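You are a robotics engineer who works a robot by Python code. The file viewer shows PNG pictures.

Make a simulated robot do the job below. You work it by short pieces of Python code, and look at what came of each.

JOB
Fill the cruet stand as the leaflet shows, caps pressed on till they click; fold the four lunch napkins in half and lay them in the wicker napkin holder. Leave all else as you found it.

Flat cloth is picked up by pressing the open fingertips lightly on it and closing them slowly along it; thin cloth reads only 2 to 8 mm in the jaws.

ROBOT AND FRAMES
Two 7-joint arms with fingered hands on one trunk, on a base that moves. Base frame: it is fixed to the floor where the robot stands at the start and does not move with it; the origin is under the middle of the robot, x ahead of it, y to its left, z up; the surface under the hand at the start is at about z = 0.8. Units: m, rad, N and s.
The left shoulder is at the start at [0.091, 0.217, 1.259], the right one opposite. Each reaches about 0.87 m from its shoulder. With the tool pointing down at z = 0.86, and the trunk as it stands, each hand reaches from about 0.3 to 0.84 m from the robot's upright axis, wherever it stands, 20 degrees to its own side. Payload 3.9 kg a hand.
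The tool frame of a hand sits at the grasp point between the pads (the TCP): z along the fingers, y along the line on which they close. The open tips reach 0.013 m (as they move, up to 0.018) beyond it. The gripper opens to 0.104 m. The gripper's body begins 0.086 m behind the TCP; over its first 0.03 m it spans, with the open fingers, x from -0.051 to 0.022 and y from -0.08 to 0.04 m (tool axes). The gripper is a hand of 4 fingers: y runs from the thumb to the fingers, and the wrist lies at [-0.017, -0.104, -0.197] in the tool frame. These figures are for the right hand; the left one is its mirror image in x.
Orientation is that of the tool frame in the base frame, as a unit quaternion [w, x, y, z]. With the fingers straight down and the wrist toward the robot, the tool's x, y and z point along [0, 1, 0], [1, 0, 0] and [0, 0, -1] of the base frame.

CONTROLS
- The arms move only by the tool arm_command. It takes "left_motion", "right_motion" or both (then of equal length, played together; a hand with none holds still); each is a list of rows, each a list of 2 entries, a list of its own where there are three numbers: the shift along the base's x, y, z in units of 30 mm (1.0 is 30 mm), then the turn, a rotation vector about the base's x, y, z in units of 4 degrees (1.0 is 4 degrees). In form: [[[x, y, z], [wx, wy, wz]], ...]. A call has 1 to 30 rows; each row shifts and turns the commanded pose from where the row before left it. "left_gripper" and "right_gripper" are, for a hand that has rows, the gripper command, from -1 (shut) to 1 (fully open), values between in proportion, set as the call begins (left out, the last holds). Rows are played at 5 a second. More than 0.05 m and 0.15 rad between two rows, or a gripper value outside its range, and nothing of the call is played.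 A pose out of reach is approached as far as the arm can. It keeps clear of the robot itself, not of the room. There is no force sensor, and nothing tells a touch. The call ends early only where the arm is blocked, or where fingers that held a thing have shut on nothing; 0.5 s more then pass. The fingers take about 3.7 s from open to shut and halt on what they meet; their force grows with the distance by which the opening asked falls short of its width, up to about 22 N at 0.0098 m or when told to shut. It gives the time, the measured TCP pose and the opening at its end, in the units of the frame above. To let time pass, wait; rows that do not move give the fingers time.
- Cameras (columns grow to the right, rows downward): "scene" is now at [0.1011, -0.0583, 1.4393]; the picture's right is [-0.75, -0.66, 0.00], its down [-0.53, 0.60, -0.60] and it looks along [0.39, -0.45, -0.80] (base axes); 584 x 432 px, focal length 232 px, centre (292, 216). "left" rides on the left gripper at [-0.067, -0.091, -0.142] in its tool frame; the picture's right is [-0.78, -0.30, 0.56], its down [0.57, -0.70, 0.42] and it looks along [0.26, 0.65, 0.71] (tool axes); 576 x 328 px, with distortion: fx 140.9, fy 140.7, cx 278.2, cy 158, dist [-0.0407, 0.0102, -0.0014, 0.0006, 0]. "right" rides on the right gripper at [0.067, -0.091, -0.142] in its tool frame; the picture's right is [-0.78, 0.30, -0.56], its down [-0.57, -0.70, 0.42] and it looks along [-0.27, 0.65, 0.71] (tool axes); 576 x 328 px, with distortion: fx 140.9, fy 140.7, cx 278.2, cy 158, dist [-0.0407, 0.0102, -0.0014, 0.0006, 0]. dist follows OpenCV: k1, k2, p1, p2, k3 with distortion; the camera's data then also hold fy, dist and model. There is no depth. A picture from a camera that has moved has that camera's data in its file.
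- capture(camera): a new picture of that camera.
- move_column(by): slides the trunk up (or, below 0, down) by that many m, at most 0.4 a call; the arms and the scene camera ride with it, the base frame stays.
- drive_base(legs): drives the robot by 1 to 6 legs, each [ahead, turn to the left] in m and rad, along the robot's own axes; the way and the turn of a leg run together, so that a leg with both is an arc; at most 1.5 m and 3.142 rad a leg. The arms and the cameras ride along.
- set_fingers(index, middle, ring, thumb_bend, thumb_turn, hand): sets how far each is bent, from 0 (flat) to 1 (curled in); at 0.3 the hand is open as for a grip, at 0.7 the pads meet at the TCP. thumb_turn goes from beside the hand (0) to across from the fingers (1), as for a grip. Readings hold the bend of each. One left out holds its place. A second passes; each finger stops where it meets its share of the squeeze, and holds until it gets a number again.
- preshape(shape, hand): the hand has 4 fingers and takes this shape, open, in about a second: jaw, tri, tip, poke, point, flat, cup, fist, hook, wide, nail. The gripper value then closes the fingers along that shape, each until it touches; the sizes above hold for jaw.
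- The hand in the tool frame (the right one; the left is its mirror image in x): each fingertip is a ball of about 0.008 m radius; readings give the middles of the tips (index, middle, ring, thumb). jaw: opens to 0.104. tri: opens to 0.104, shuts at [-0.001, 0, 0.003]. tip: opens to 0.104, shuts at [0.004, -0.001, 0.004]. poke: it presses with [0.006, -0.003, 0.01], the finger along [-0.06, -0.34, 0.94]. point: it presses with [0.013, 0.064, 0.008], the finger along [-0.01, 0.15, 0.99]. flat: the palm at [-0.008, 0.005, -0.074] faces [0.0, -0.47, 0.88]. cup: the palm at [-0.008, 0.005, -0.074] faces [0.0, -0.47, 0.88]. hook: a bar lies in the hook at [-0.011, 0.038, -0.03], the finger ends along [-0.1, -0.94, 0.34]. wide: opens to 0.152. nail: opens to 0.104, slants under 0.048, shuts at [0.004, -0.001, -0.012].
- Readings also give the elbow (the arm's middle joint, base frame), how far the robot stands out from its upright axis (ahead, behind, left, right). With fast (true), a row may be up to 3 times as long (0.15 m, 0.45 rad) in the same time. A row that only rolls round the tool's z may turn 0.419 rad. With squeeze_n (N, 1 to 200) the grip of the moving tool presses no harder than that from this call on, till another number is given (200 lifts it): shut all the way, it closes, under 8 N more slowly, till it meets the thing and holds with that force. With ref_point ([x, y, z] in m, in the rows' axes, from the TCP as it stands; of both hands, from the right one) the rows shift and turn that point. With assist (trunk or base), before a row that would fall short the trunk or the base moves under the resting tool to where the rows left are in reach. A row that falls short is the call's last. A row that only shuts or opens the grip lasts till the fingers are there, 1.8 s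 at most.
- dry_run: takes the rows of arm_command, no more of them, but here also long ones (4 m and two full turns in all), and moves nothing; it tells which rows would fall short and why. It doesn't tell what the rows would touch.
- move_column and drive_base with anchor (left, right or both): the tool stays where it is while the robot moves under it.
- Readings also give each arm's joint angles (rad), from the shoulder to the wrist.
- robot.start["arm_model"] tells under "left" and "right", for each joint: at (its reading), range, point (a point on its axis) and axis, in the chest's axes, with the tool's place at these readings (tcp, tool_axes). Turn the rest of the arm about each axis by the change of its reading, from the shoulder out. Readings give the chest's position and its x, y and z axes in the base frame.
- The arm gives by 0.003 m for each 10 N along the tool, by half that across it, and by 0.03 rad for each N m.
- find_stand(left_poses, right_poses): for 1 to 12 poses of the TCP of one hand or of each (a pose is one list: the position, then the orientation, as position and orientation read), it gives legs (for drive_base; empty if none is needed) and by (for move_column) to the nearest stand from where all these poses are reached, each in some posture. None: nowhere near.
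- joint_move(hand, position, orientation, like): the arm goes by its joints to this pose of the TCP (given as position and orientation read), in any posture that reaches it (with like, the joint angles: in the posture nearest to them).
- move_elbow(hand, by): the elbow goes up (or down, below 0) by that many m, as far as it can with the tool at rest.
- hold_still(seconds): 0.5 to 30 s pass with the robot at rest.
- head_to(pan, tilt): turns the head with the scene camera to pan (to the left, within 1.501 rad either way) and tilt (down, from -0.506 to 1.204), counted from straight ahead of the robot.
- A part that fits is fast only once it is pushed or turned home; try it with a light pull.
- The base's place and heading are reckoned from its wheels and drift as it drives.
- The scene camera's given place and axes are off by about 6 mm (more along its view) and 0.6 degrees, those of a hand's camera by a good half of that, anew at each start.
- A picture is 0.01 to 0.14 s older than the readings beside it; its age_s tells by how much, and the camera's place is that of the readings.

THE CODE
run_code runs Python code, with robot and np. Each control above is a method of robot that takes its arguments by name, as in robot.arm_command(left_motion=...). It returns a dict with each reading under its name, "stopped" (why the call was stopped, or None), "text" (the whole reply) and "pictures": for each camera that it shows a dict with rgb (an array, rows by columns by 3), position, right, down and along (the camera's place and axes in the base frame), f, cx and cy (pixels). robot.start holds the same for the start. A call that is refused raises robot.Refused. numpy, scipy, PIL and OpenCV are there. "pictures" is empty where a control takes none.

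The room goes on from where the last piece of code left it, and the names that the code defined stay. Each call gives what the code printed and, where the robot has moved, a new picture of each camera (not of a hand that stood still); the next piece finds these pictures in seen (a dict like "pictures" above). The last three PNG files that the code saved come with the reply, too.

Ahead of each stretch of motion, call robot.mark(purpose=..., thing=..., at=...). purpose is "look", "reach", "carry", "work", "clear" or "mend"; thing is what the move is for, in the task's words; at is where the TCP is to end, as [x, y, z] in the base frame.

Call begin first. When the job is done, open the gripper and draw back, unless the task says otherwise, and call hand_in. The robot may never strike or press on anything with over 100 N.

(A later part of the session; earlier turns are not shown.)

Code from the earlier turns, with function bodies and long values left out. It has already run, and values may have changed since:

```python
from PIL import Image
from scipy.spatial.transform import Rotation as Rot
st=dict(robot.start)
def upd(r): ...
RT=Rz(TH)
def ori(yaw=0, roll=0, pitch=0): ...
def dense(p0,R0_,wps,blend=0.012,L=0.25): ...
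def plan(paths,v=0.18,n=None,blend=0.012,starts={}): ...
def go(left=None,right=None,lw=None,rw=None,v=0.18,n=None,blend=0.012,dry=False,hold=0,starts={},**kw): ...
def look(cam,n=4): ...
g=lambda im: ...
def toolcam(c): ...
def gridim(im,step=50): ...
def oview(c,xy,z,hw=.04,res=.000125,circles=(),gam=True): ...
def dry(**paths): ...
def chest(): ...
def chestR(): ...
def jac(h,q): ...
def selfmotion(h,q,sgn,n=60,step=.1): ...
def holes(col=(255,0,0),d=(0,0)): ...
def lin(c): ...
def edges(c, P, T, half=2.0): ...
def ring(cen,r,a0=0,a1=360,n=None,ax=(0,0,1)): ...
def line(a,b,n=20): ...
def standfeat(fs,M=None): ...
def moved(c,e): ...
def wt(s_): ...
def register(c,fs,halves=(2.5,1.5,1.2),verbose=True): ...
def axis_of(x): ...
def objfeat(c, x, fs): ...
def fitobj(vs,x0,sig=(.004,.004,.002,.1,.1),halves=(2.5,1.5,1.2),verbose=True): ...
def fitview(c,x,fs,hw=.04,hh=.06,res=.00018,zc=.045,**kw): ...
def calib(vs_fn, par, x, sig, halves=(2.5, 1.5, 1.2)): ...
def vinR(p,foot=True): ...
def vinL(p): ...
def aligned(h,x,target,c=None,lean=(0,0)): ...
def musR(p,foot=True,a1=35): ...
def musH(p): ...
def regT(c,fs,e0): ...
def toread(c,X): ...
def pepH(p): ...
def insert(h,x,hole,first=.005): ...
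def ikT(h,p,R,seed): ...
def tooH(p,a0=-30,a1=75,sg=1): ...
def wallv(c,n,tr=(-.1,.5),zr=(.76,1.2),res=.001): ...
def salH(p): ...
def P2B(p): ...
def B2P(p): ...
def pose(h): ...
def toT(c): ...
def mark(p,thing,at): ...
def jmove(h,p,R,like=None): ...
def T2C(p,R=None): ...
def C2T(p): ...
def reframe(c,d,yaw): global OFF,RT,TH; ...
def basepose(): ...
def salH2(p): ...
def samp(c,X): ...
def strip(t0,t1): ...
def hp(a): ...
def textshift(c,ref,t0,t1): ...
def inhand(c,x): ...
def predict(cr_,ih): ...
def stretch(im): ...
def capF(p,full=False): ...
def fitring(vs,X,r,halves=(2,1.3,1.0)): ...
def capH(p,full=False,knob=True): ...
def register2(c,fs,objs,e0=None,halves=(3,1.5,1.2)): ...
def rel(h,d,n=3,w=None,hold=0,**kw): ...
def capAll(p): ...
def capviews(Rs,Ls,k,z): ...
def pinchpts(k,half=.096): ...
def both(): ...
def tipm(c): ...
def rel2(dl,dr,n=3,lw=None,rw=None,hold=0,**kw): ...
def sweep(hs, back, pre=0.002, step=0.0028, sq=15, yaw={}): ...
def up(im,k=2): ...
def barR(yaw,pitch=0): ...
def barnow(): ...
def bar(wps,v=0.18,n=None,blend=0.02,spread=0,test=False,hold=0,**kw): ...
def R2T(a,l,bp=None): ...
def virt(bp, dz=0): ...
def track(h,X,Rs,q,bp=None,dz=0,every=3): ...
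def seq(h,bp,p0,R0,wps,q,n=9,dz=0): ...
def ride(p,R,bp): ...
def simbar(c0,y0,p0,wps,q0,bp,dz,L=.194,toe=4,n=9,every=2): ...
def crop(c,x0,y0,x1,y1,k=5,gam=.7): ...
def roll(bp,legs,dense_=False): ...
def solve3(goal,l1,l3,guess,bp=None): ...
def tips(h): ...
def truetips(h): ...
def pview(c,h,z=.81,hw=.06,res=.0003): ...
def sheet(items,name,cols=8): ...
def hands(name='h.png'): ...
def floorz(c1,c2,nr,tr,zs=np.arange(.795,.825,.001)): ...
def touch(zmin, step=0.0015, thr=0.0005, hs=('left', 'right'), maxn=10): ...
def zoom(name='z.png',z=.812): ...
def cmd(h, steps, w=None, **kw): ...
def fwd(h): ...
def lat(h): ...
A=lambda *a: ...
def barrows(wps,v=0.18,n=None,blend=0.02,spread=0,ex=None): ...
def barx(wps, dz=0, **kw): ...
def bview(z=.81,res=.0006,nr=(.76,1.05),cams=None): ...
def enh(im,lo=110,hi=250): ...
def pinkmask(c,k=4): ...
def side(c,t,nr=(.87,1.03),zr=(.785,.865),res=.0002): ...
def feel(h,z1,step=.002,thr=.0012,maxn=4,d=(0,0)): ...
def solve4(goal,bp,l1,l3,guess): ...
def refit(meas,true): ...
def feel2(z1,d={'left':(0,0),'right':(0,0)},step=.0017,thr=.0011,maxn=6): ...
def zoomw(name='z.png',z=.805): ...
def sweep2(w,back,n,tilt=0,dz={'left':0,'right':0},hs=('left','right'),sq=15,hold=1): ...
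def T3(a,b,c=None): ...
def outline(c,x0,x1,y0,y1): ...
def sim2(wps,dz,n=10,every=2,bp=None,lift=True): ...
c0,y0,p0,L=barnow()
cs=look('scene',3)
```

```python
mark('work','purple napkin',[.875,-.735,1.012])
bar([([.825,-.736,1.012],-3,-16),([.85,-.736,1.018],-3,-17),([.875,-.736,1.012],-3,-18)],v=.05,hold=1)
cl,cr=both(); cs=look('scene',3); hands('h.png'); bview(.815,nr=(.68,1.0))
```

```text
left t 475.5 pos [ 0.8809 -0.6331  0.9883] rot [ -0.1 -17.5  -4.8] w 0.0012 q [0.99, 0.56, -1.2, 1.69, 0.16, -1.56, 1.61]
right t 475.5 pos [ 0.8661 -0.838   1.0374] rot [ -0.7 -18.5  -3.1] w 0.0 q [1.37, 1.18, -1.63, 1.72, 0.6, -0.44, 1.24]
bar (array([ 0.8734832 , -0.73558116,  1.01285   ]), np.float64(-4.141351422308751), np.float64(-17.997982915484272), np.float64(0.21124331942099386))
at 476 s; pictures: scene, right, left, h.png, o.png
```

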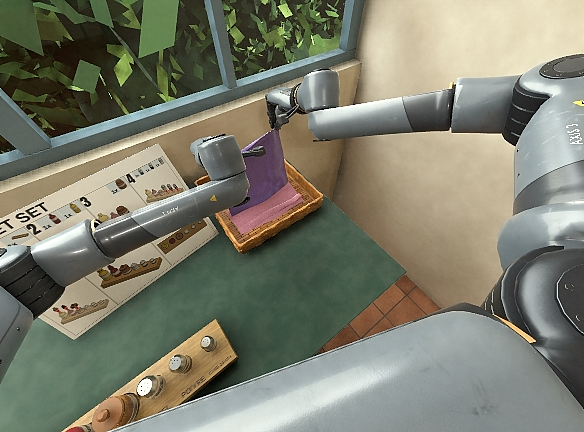

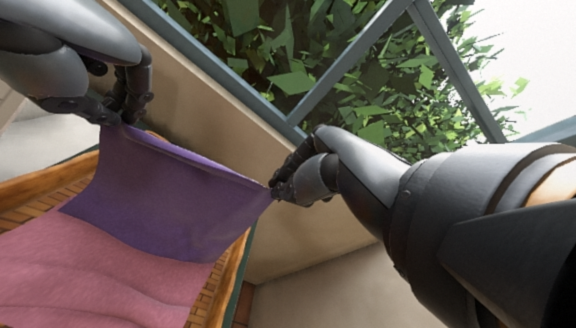

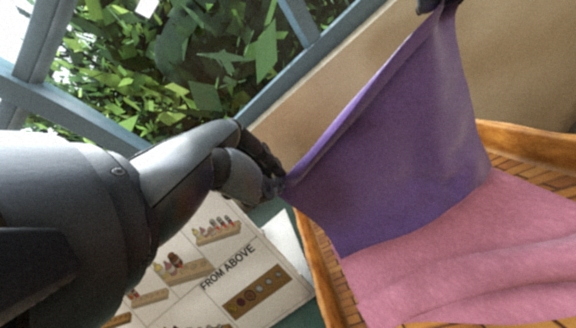

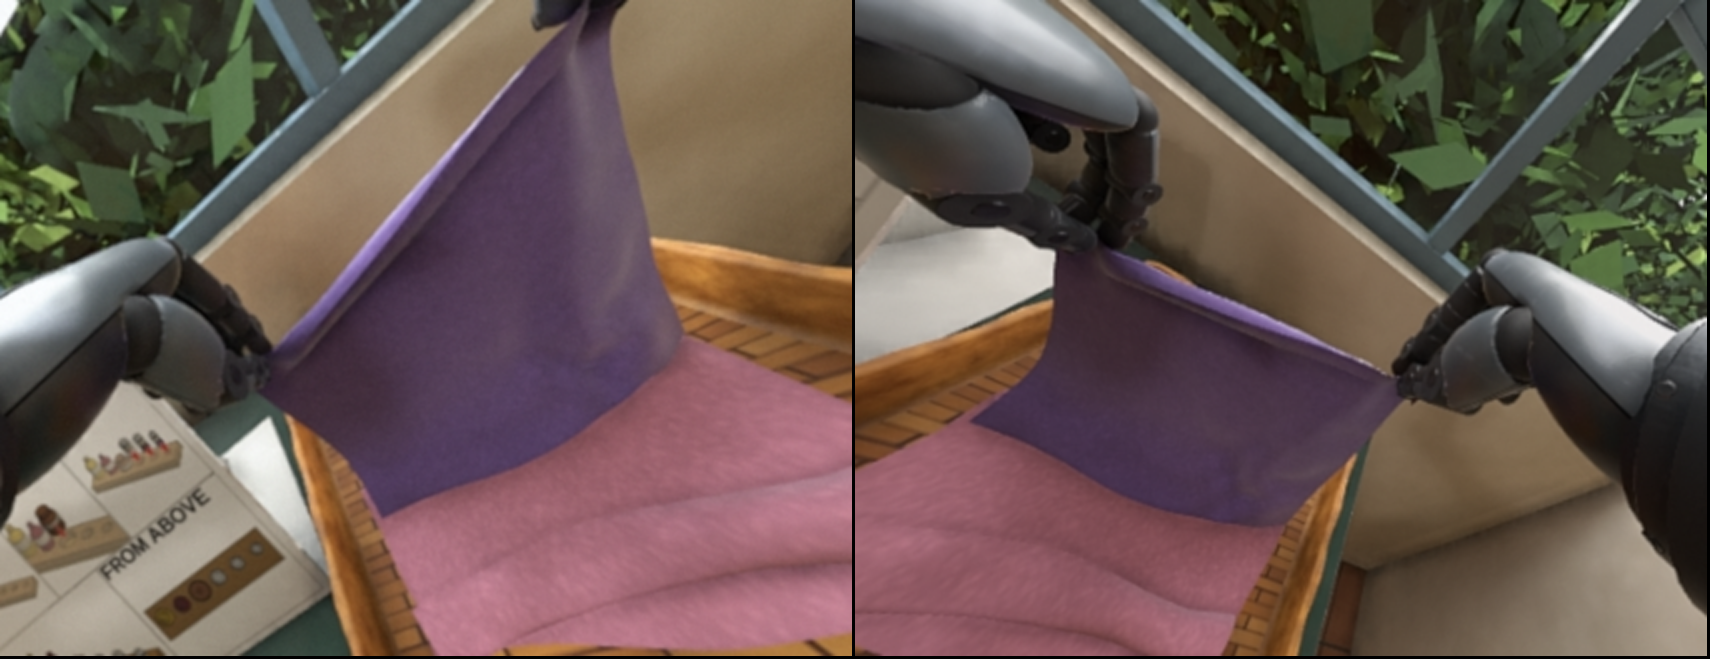

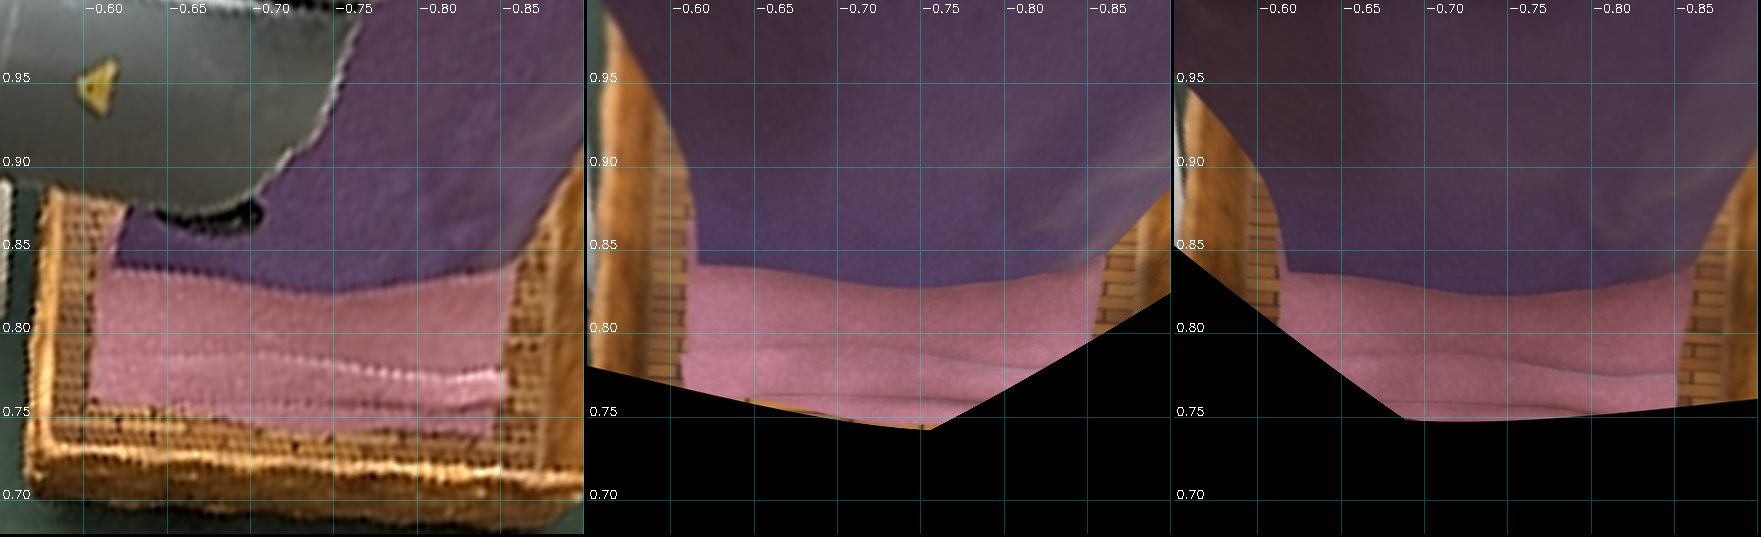

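```python
mark('work','purple napkin',[.975,-.74,.917])
bar([([.898,-.737,1.010],-4,-18),([.975,-.741,.917],-4,-19)],v=.06,blend=.01,hold=1)
cl,cr=both(); cs=look('scene',3); hands('h.png'); bview(.812,nr=(.78,1.05))
```

```text
left t 479.4 pos [ 0.9826 -0.6381  0.8919] rot [ -0.2 -19.   -4.8] w 0.0012 q [1.0, 0.41, -1.29, 1.12, 0.11, -1.13, 1.66]
right t 479.4 pos [ 0.9673 -0.8432  0.9414] rot [ -0.9 -19.4  -2.9] w 0.0 q [1.28, 0.69, -1.66, 1.03, 0.66, -0.22, 1.15]
bar (array([ 0.97497816, -0.74063938,  0.91665   ]), np.float64(-4.267313914987251), np.float64(-19.19667582610899), np.float64(0.211544628861146))
at 479 s; pictures: scene, right, left, h.png, o.png
```

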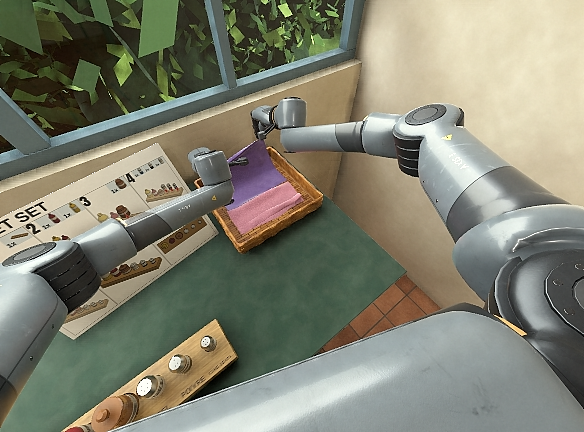

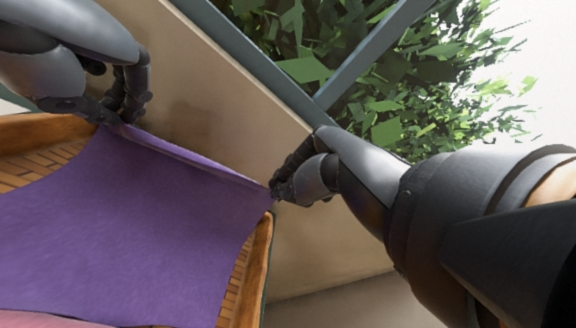

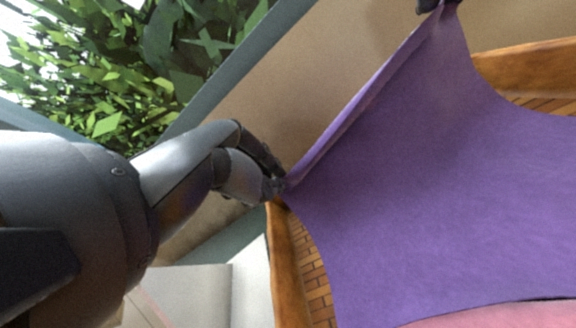

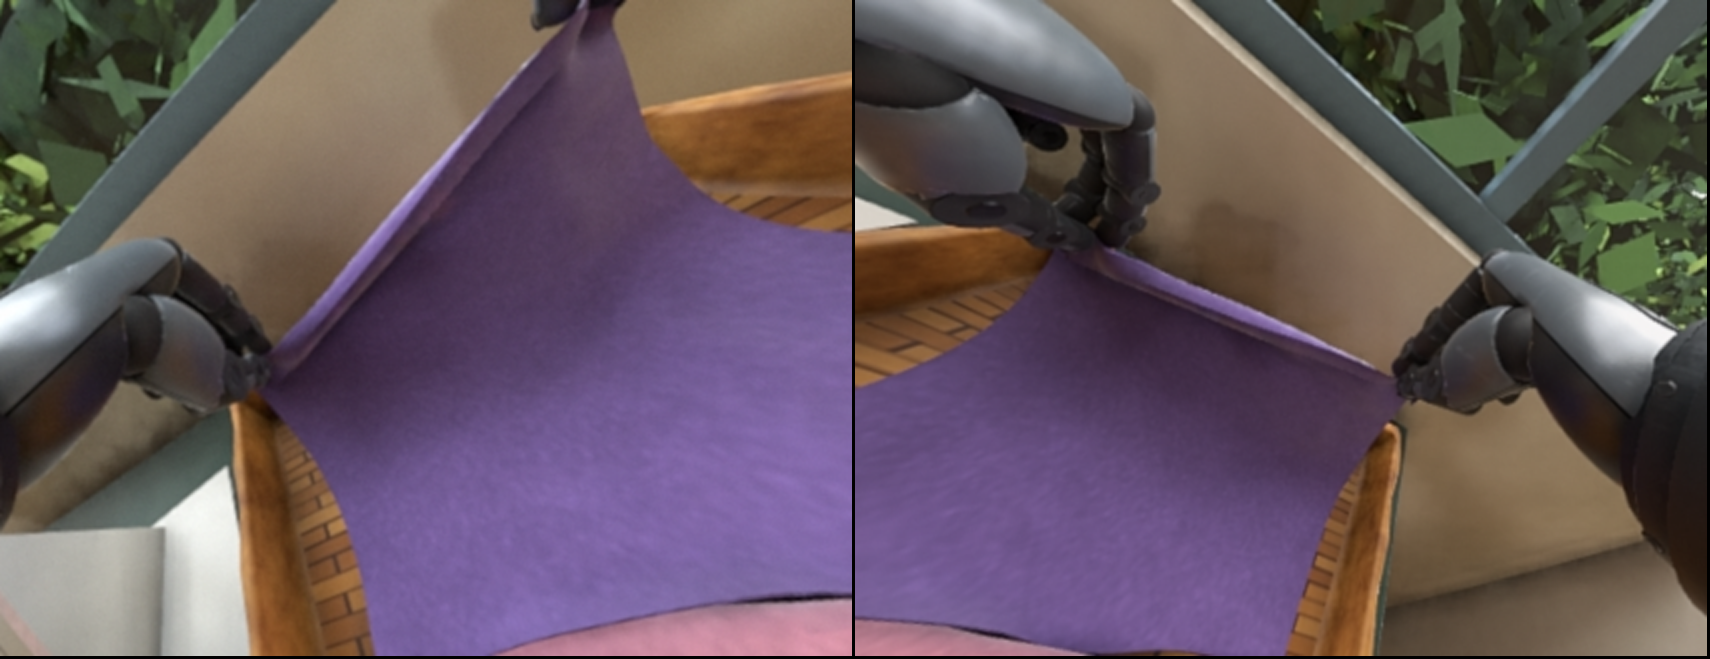

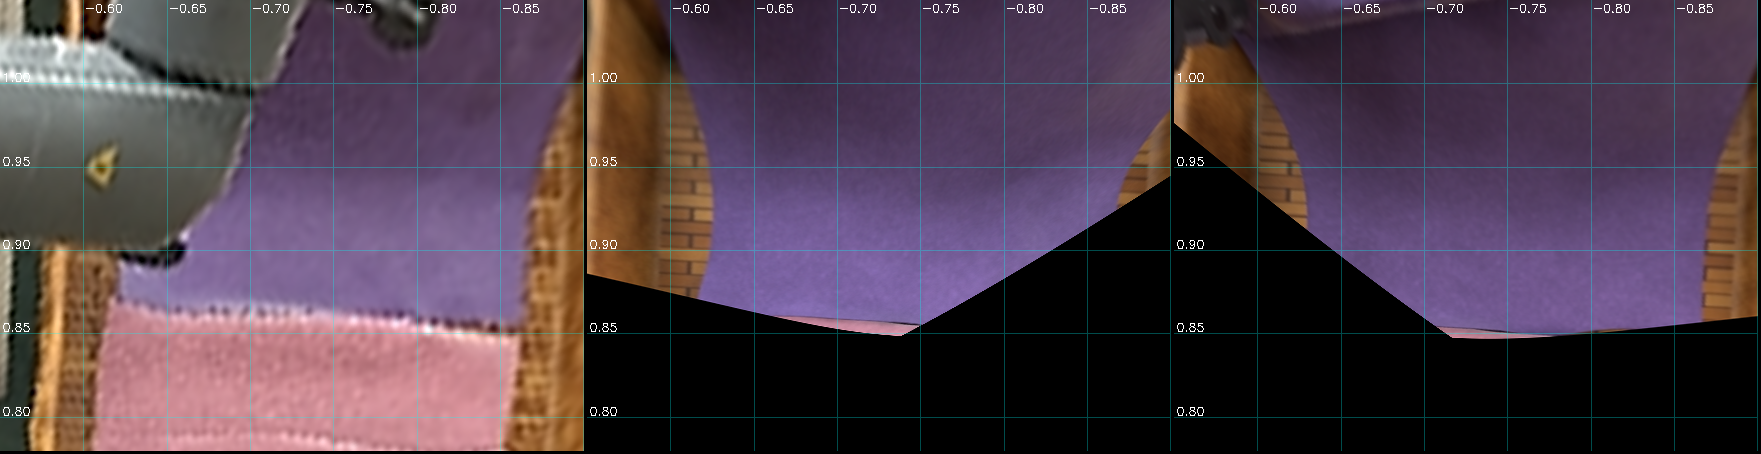

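```python
mark('work','purple napkin',[.885,-.736,.862])
PL=[([.958,-.637,.880],ori(-5,0,-5)),([.918,-.636,.860],ori(-5,0,12))]
PR=[([.912,-.839,.918],ori(-3,0,-5)),([.847,-.834,.866],ori(-3,0,12))]
rows=plan({'left':PL,'right':PR},.06,None,.012,{})
pl,pr=pose('left')[0].copy(),pose('right')[0].copy(); ds=[]
for a,b in zip(rows['left'],rows['right']):
    pl+=RT.T@np.array(a[0])*.03; pr+=RT.T@np.array(b[0])*.03; ds.append(round(np.linalg.norm(pl-pr),4))
print(ds,pl,pr)
if max(ds)<.2145:
    go(left=PL,right=PR,v=.06,hold=1)
    cl,cr=both(); cs=look('scene',3); hands('h.png'); bview(.812,nr=(.78,1.05))
```

```text
[np.float64(0.2114), np.float64(0.211), np.float64(0.2107), np.float64(0.2104), np.float64(0.2104), np.float64(0.2104), np.float64(0.2104), np.float64(0.2102), np.float64(0.21), np.float64(0.2098), np.float64(0.2097), np.float64(0.2097), np.float64(0.2098), np.float64(0.2101), np.float64(0.2103), np.float64(0.2104)] [ 0.918 -0.636  0.86 ] [ 0.847 -0.834  0.866]
left t 483.3 pos [ 0.9174 -0.6357  0.8599] rot [ 0.1 12.2 -5. ] w 0.0 q [1.03, 0.37, -1.12, 1.11, 0.68, -1.26, 1.29]
right t 483.3 pos [ 0.8473 -0.8336  0.8663] rot [ 0.4 11.6 -3.1] w 0.0 q [1.53, 0.71, -2.02, 1.24, 1.68, -0.51, 0.54]
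at 484 s; pictures: scene, right, left, h.png, o.png
```

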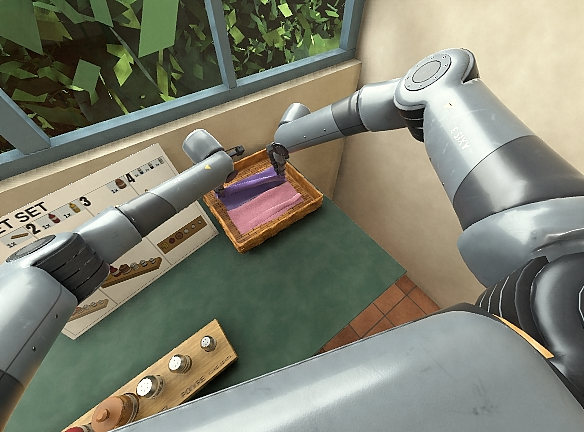

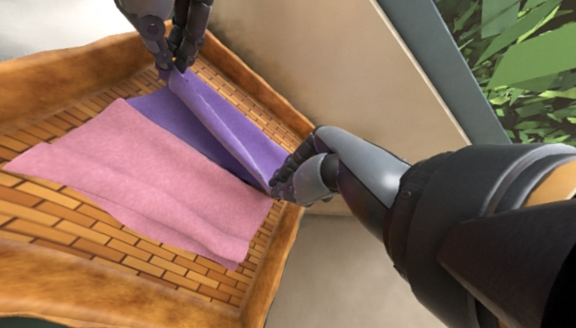

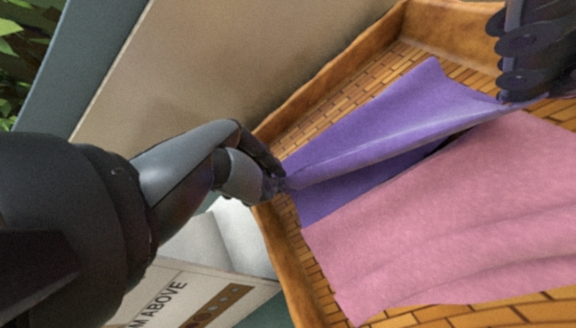

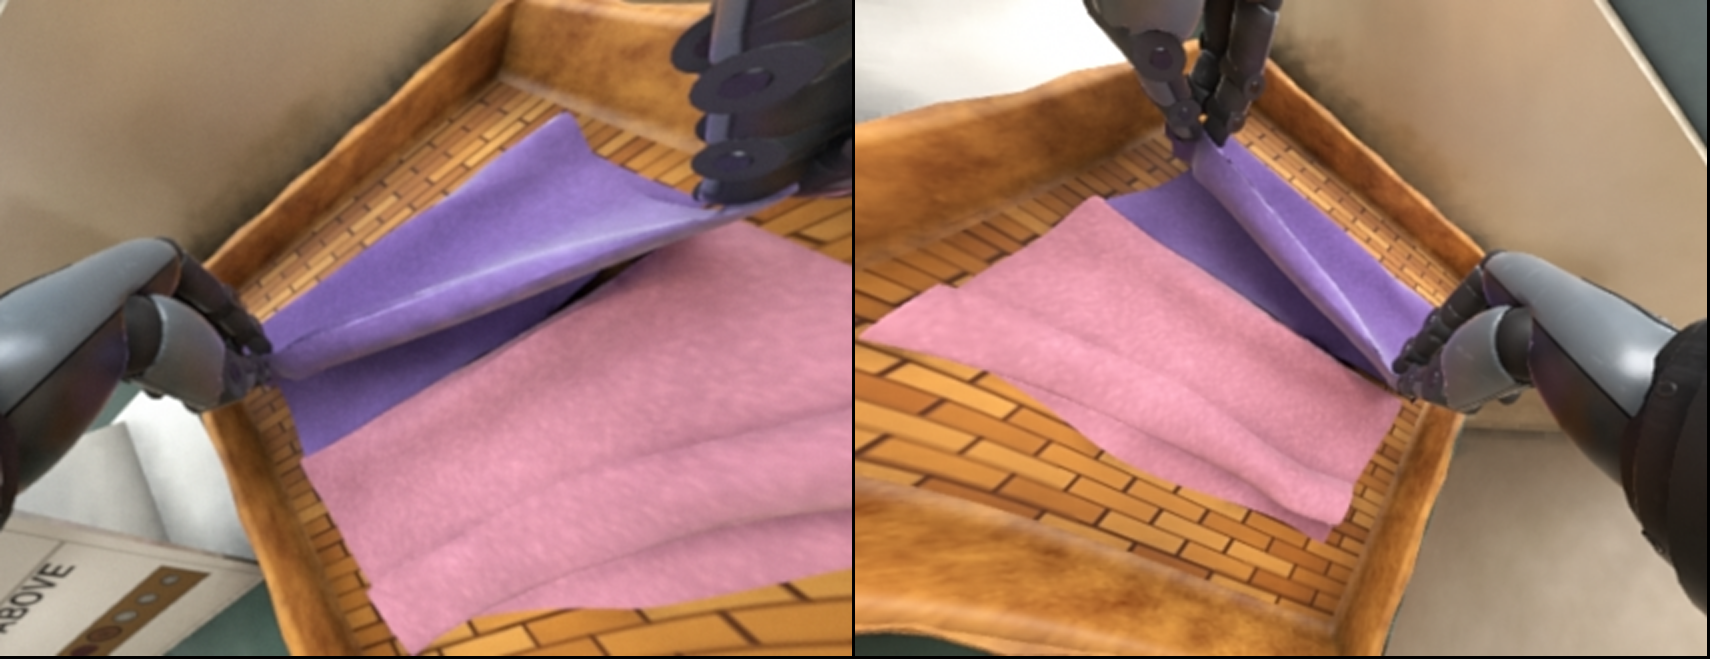

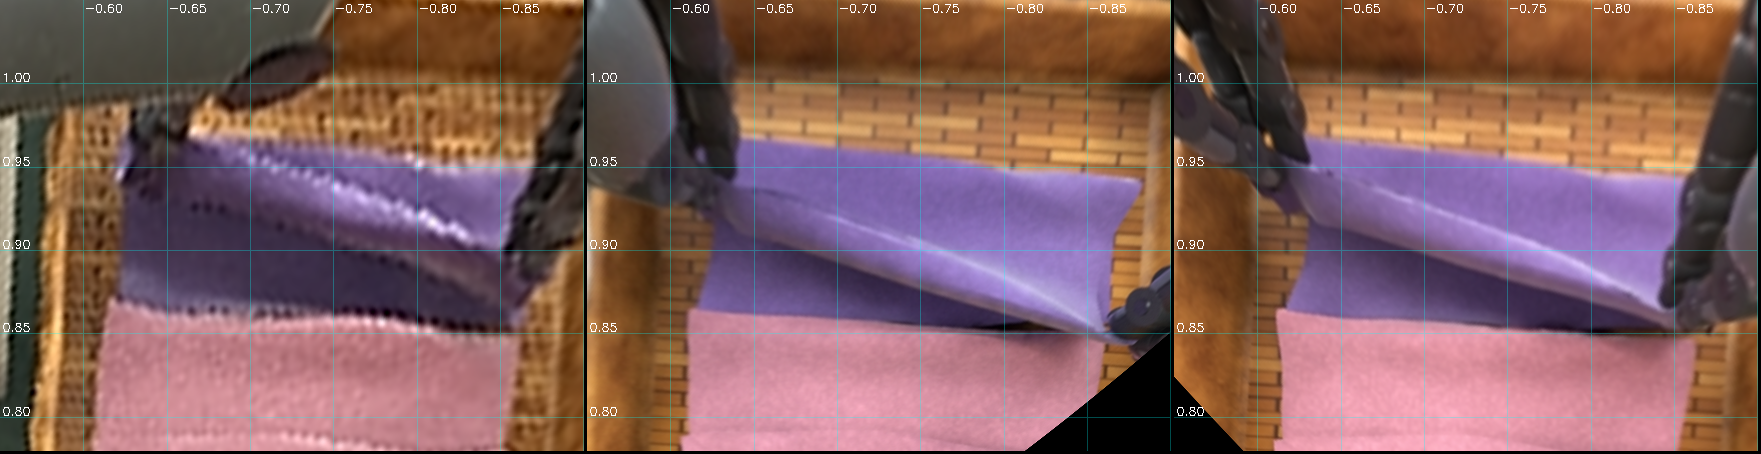

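```python
sheet([crop(cl,270,80,560,220,k=3),crop(cr,140,40,300,210,k=4)],'z2.png',2)
Image.fromarray(crop(cs,205,150,305,225,k=9)).save('s.png')
```

```text
at 484 s; pictures: z2.png, s.png
```

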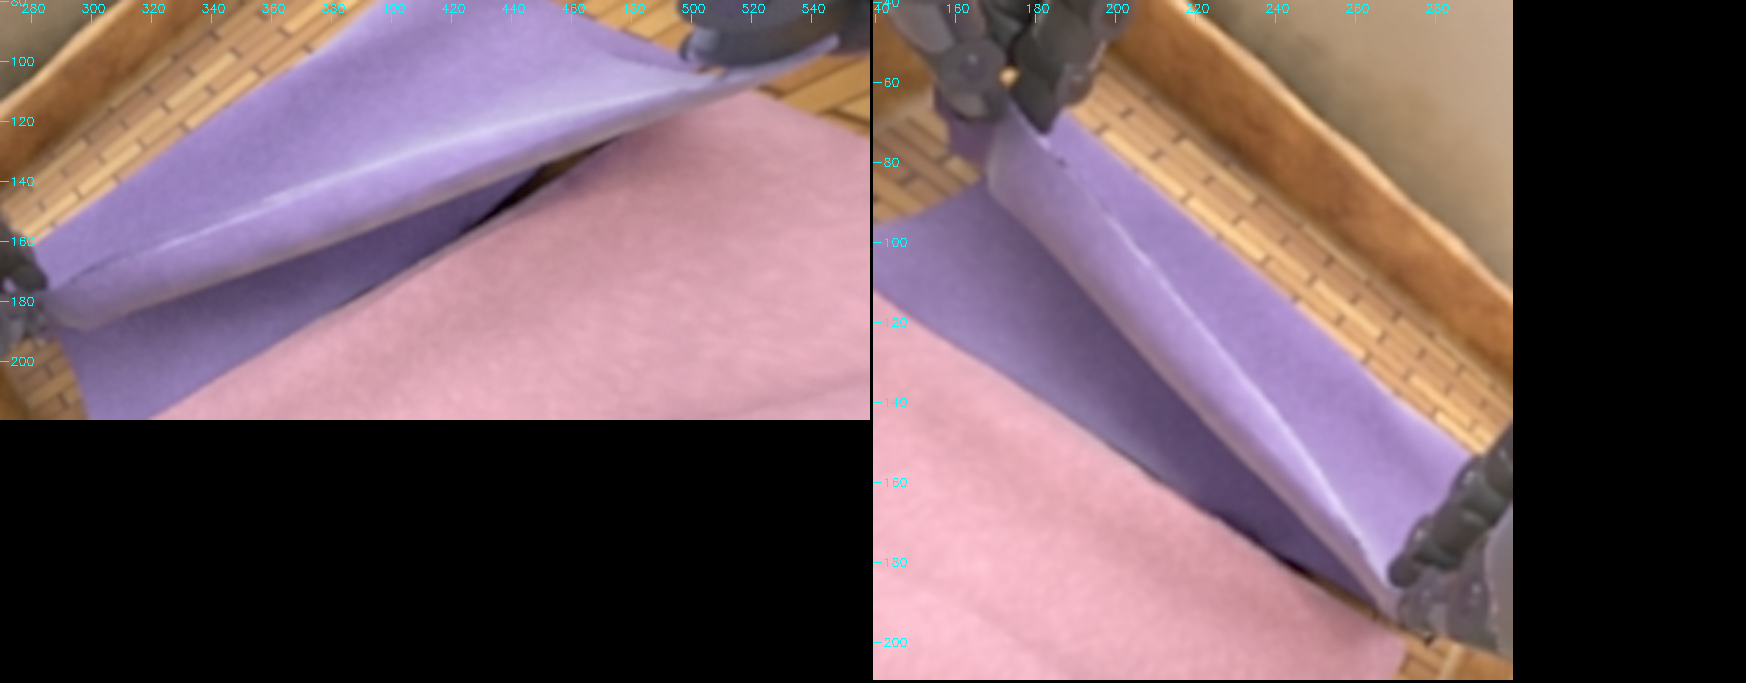

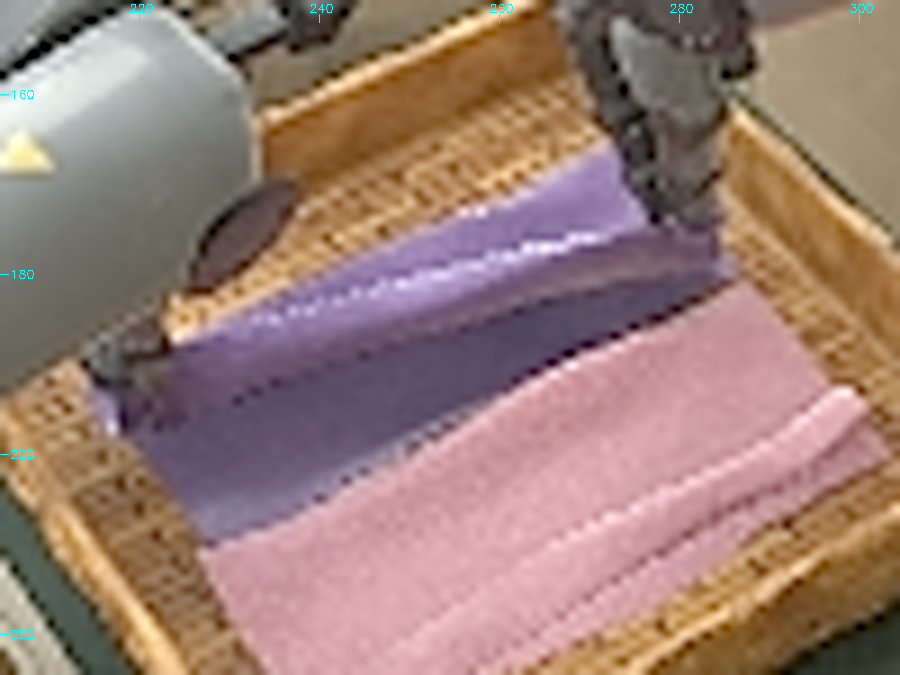

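```python
mark('work','purple napkin',[.91,-.736,.827])
PL=[([.918,-.636,.838],ori(-5,0,12)),([.940,-.636,.829],ori(-5,0,12))]
PR=[([.853,-.834,.838],ori(-3,0,12)),([.879,-.835,.825],ori(-3,0,12))]
go(left=PL,right=PR,v=.035,blend=.004,hold=1)
cl,cr=both(); cs=look('scene',3); hands('h.png'); bview(.812,nr=(.78,1.05))
Image.fromarray(crop(cs,205,150,305,225,k=9)).save('s.png')
```

```text
left t 486.3 pos [ 0.94   -0.636   0.8294] rot [ 0.5 11.9 -5. ] w 0.0 q [1.06, 0.26, -1.15, 0.86, 0.7, -1.14, 1.22]
right t 486.3 pos [ 0.8788 -0.835   0.8249] rot [ 0.3 12.5 -3.2] w 0.0 q [1.37, 0.48, -1.87, 0.81, 1.81, -0.6, 0.26]
at 486 s; pictures: scene, right, left, h.png, o.png, s.png
```

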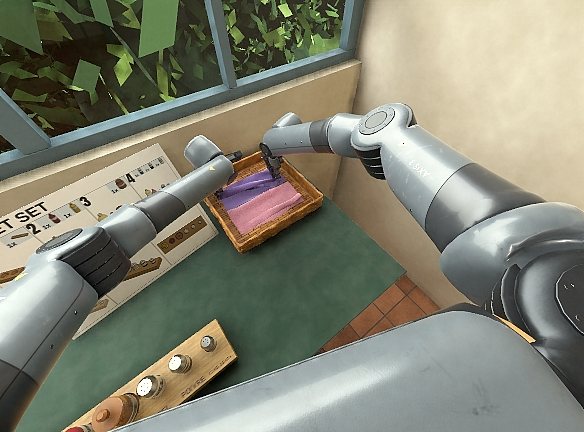

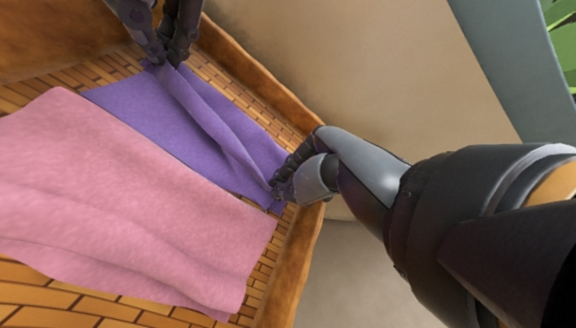

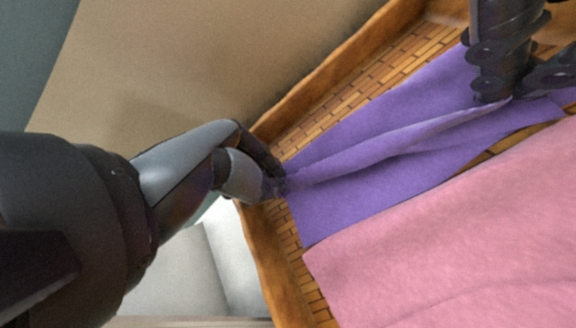

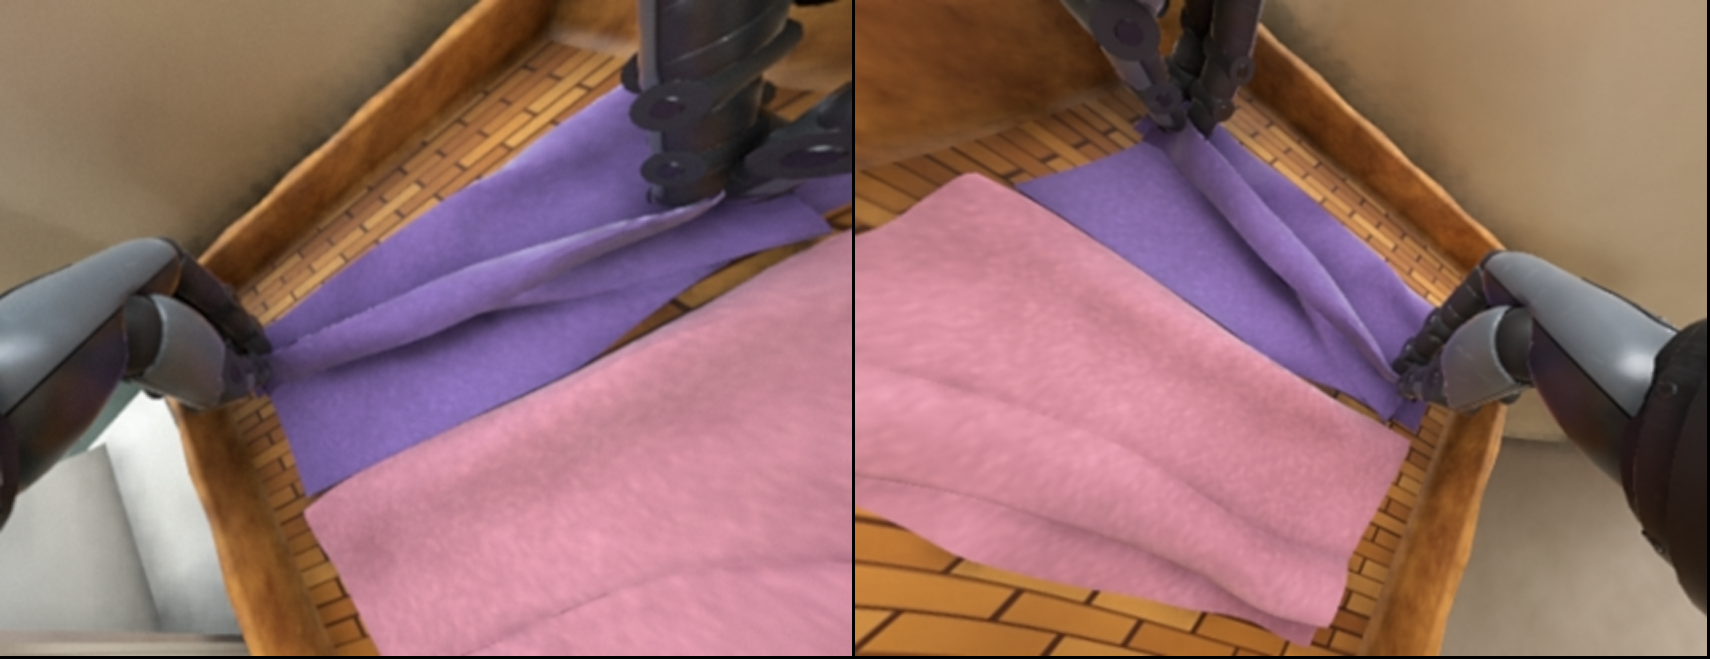

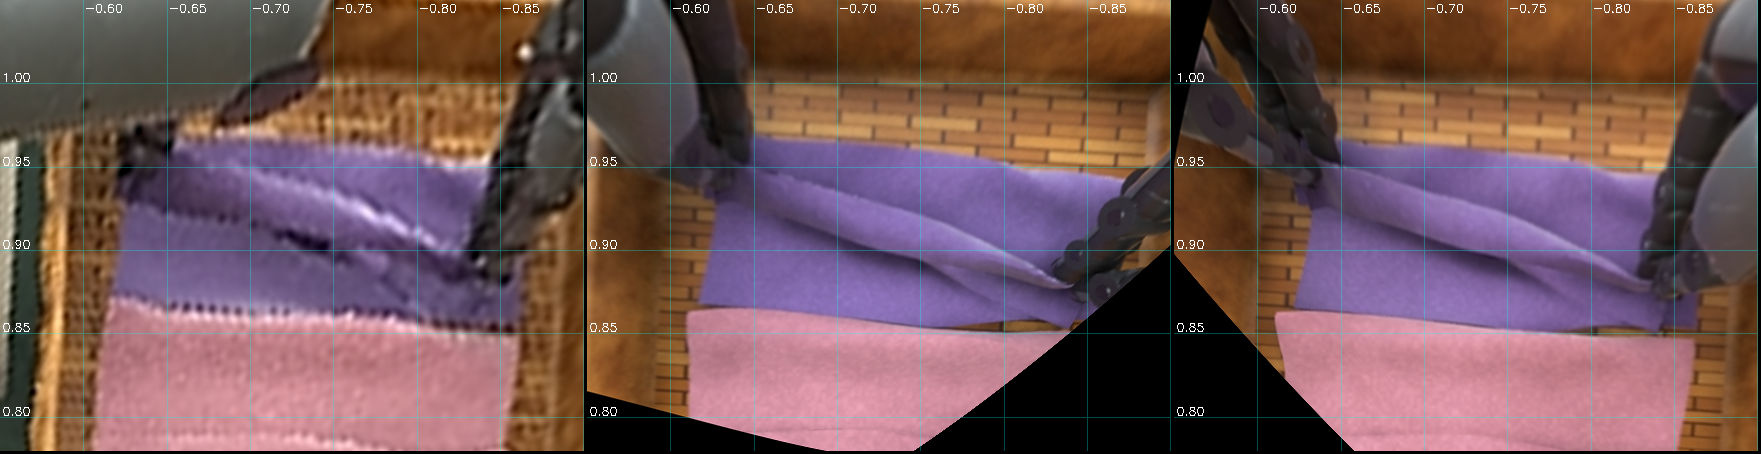

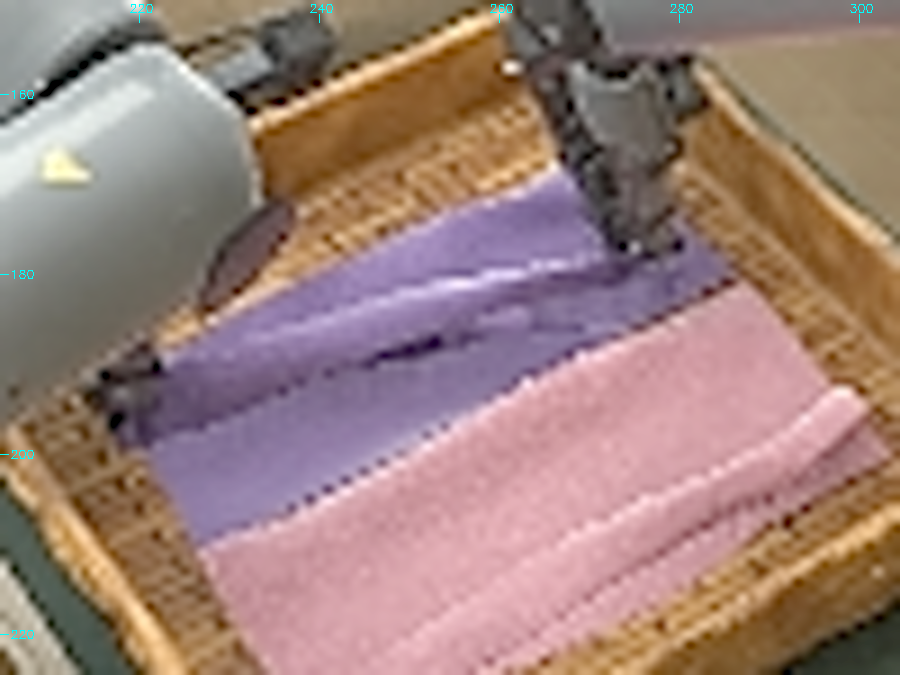

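```python
mark('mend','purple napkin',[1.008,-.742,.895])
PL=[([.952,-.637,.858],ori(-5,0,0)),([.978,-.638,.878],ori(-5,0,-14)),([1.005,-.639,.877],ori(-5,0,-28))]
PR=[([.895,-.836,.875],ori(-3,0,0)),([.95,-.840,.922],ori(-3,0,-14)),([1.010,-.844,.912],ori(-3,0,-28))]
def spacing(PL,PR,v=.06,blend=.012):
    rows=plan({'left':PL,'right':PR},v,None,blend,{})
    pl,pr=pose('left')[0].copy(),pose('right')[0].copy(); ds=[]
    for a,b in zip(rows['left'],rows['right']):
        pl+=RT.T@np.array(a[0])*.03; pr+=RT.T@np.array(b[0])*.03; ds.append(round(float(np.linalg.norm(pl-pr)),4))
    return ds
ds=spacing(PL,PR); print(ds)
if max(ds)<.2135:
    go(left=PL,right=PR,v=.07,hold=1)
    cl,cr=both(); cs=look('scene',3); hands('h.png'); bview(.812,nr=(.78,1.05))
    Image.fromarray(crop(cs,195,140,305,225,k=8)).save('s.png')
```

```text
[0.2082, 0.208, 0.2078, 0.2076, 0.2076, 0.2075, 0.2073, 0.2072, 0.2072, 0.2073, 0.2075, 0.2079, 0.2081, 0.2081, 0.2079, 0.2077, 0.2076, 0.2077, 0.2079, 0.208]
left t 490.4 pos [ 1.0055 -0.639   0.8764] rot [ -1.2 -27.7  -4.6] w 0.0 q [1.0, 0.35, -1.38, 0.95, -0.08, -1.03, 1.84]
right t 490.4 pos [ 1.0103 -0.8445  0.912 ] rot [ -0.7 -28.2  -2.8] w 0.0 q [1.13, 0.34, -1.41, 0.46, 0.45, 0.03, 1.08]
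at 490 s; pictures: scene, right, left, h.png, o.png, s.png
```

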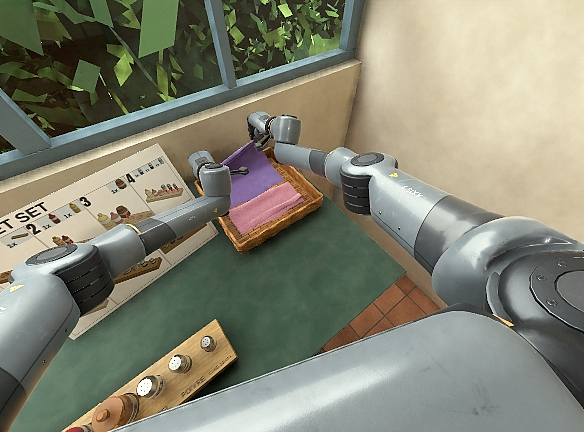

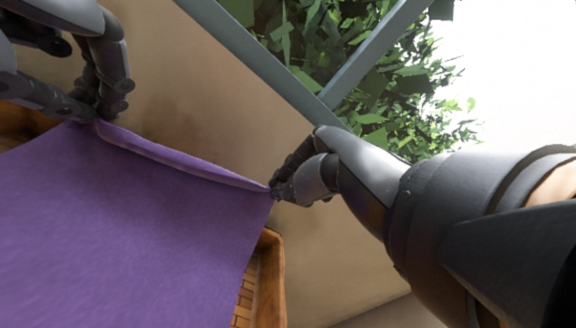

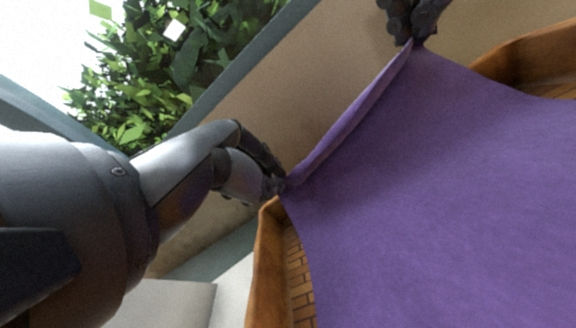

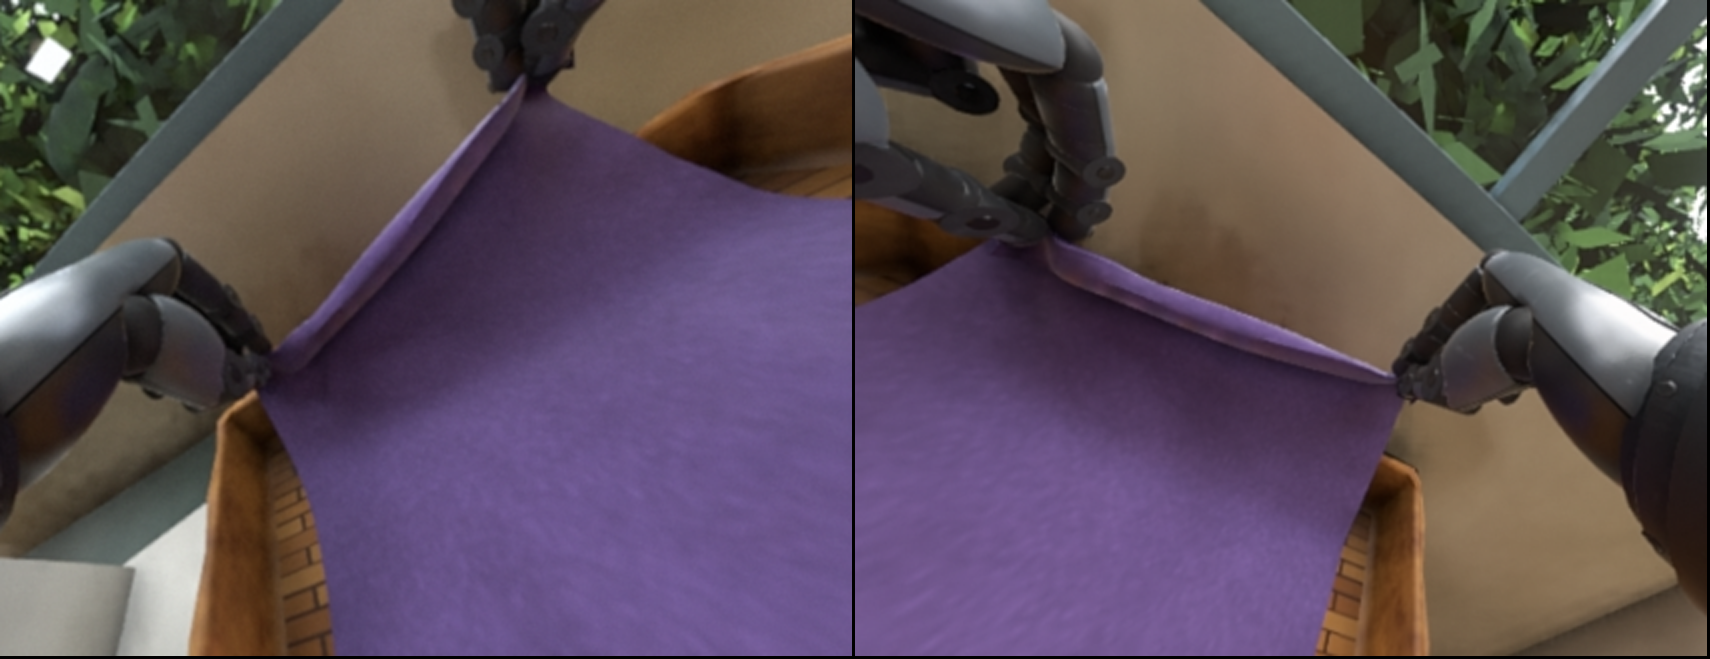

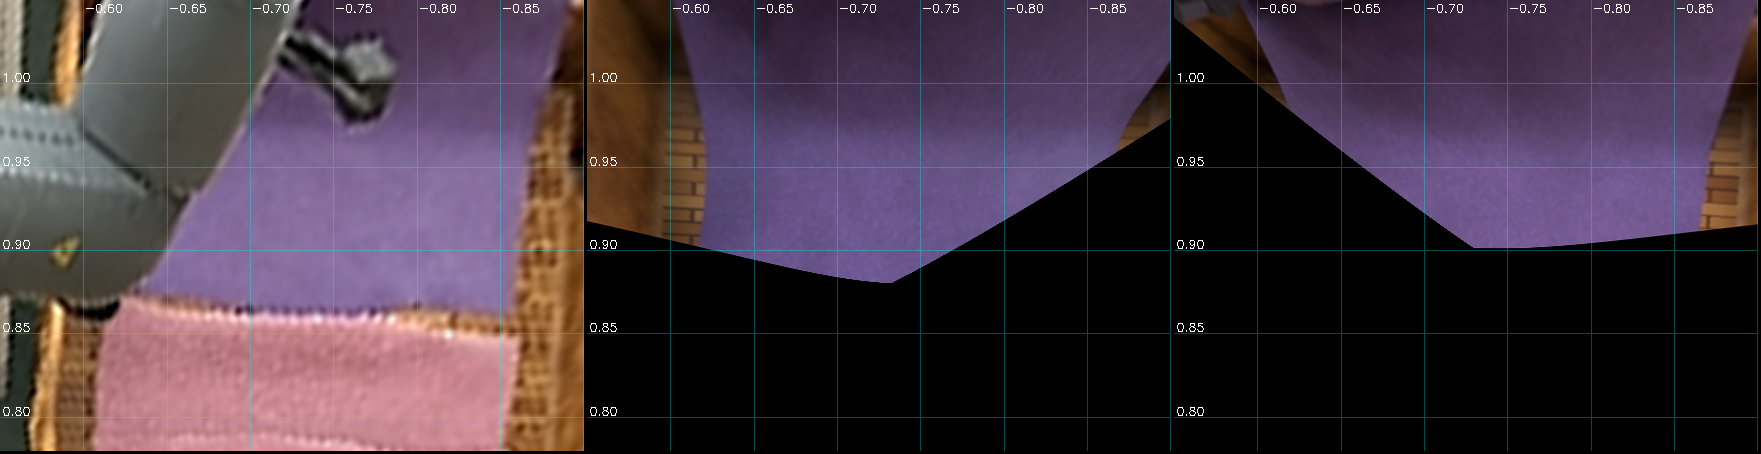

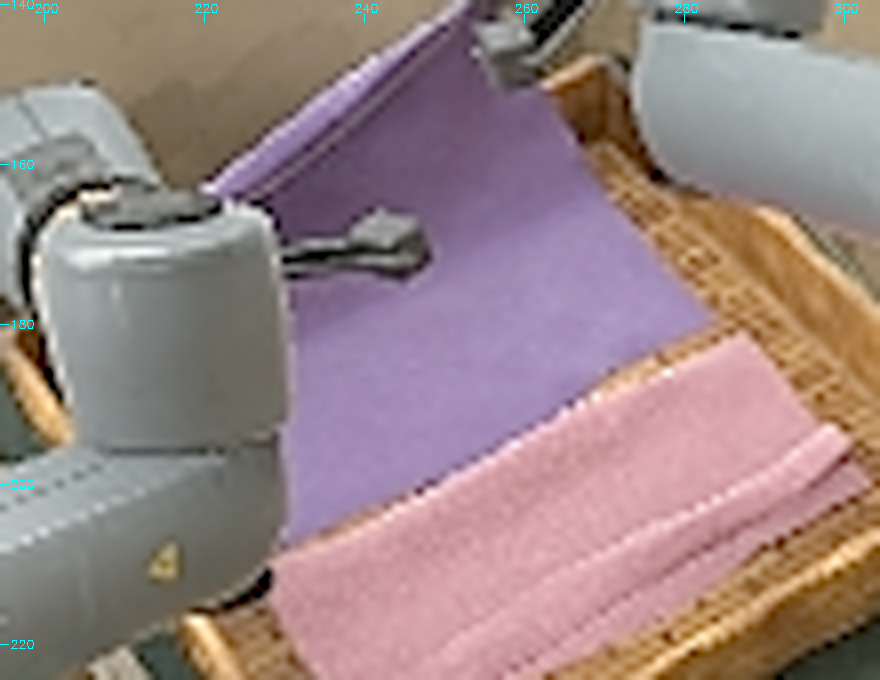

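```python
mark('work','purple napkin',[.925,-.738,.827])
PL=[([.990,-.638,.860],ori(-5,0,-16)),([.966,-.637,.853],ori(-5,0,0)),([.947,-.636,.841],ori(-5,0,10))]
PR=[([.977,-.842,.898],ori(-3,0,-16)),([.93,-.839,.884],ori(-3,0,0)),([.90,-.837,.860],ori(-3,0,7)),([.889,-.836,.842],ori(-3,0,10))]
ds=spacing(PL,PR); print(ds)
if max(ds)<.2135:
    go(left=PL,right=PR,v=.06,blend=.008,hold=1)
    cl,cr=both(); cs=look('scene',3); hands('h.png'); bview(.812,nr=(.78,1.05))
    Image.fromarray(crop(cs,205,150,305,225,k=9)).save('s.png')
```

```text
[0.2085, 0.2083, 0.2081, 0.2079, 0.2078, 0.2077, 0.2076, 0.2075, 0.2075, 0.2074, 0.2075, 0.2076, 0.2076, 0.2077, 0.2078, 0.208, 0.2081, 0.2082, 0.2082, 0.2082]
left t 495.1 pos [ 0.9471 -0.6362  0.8413] rot [ 0.5  9.5 -5.4] w 0.0 q [1.07, 0.3, -1.18, 0.91, 0.69, -1.13, 1.26]
right t 495.1 pos [ 0.8892 -0.8355  0.8419] rot [ 0.4  9.9 -3. ] w 0.0 q [1.46, 0.41, -2.56, 0.56, -0.04, 0.53, 2.61]
at 495 s; pictures: scene, right, left, h.png, o.png, s.png
```

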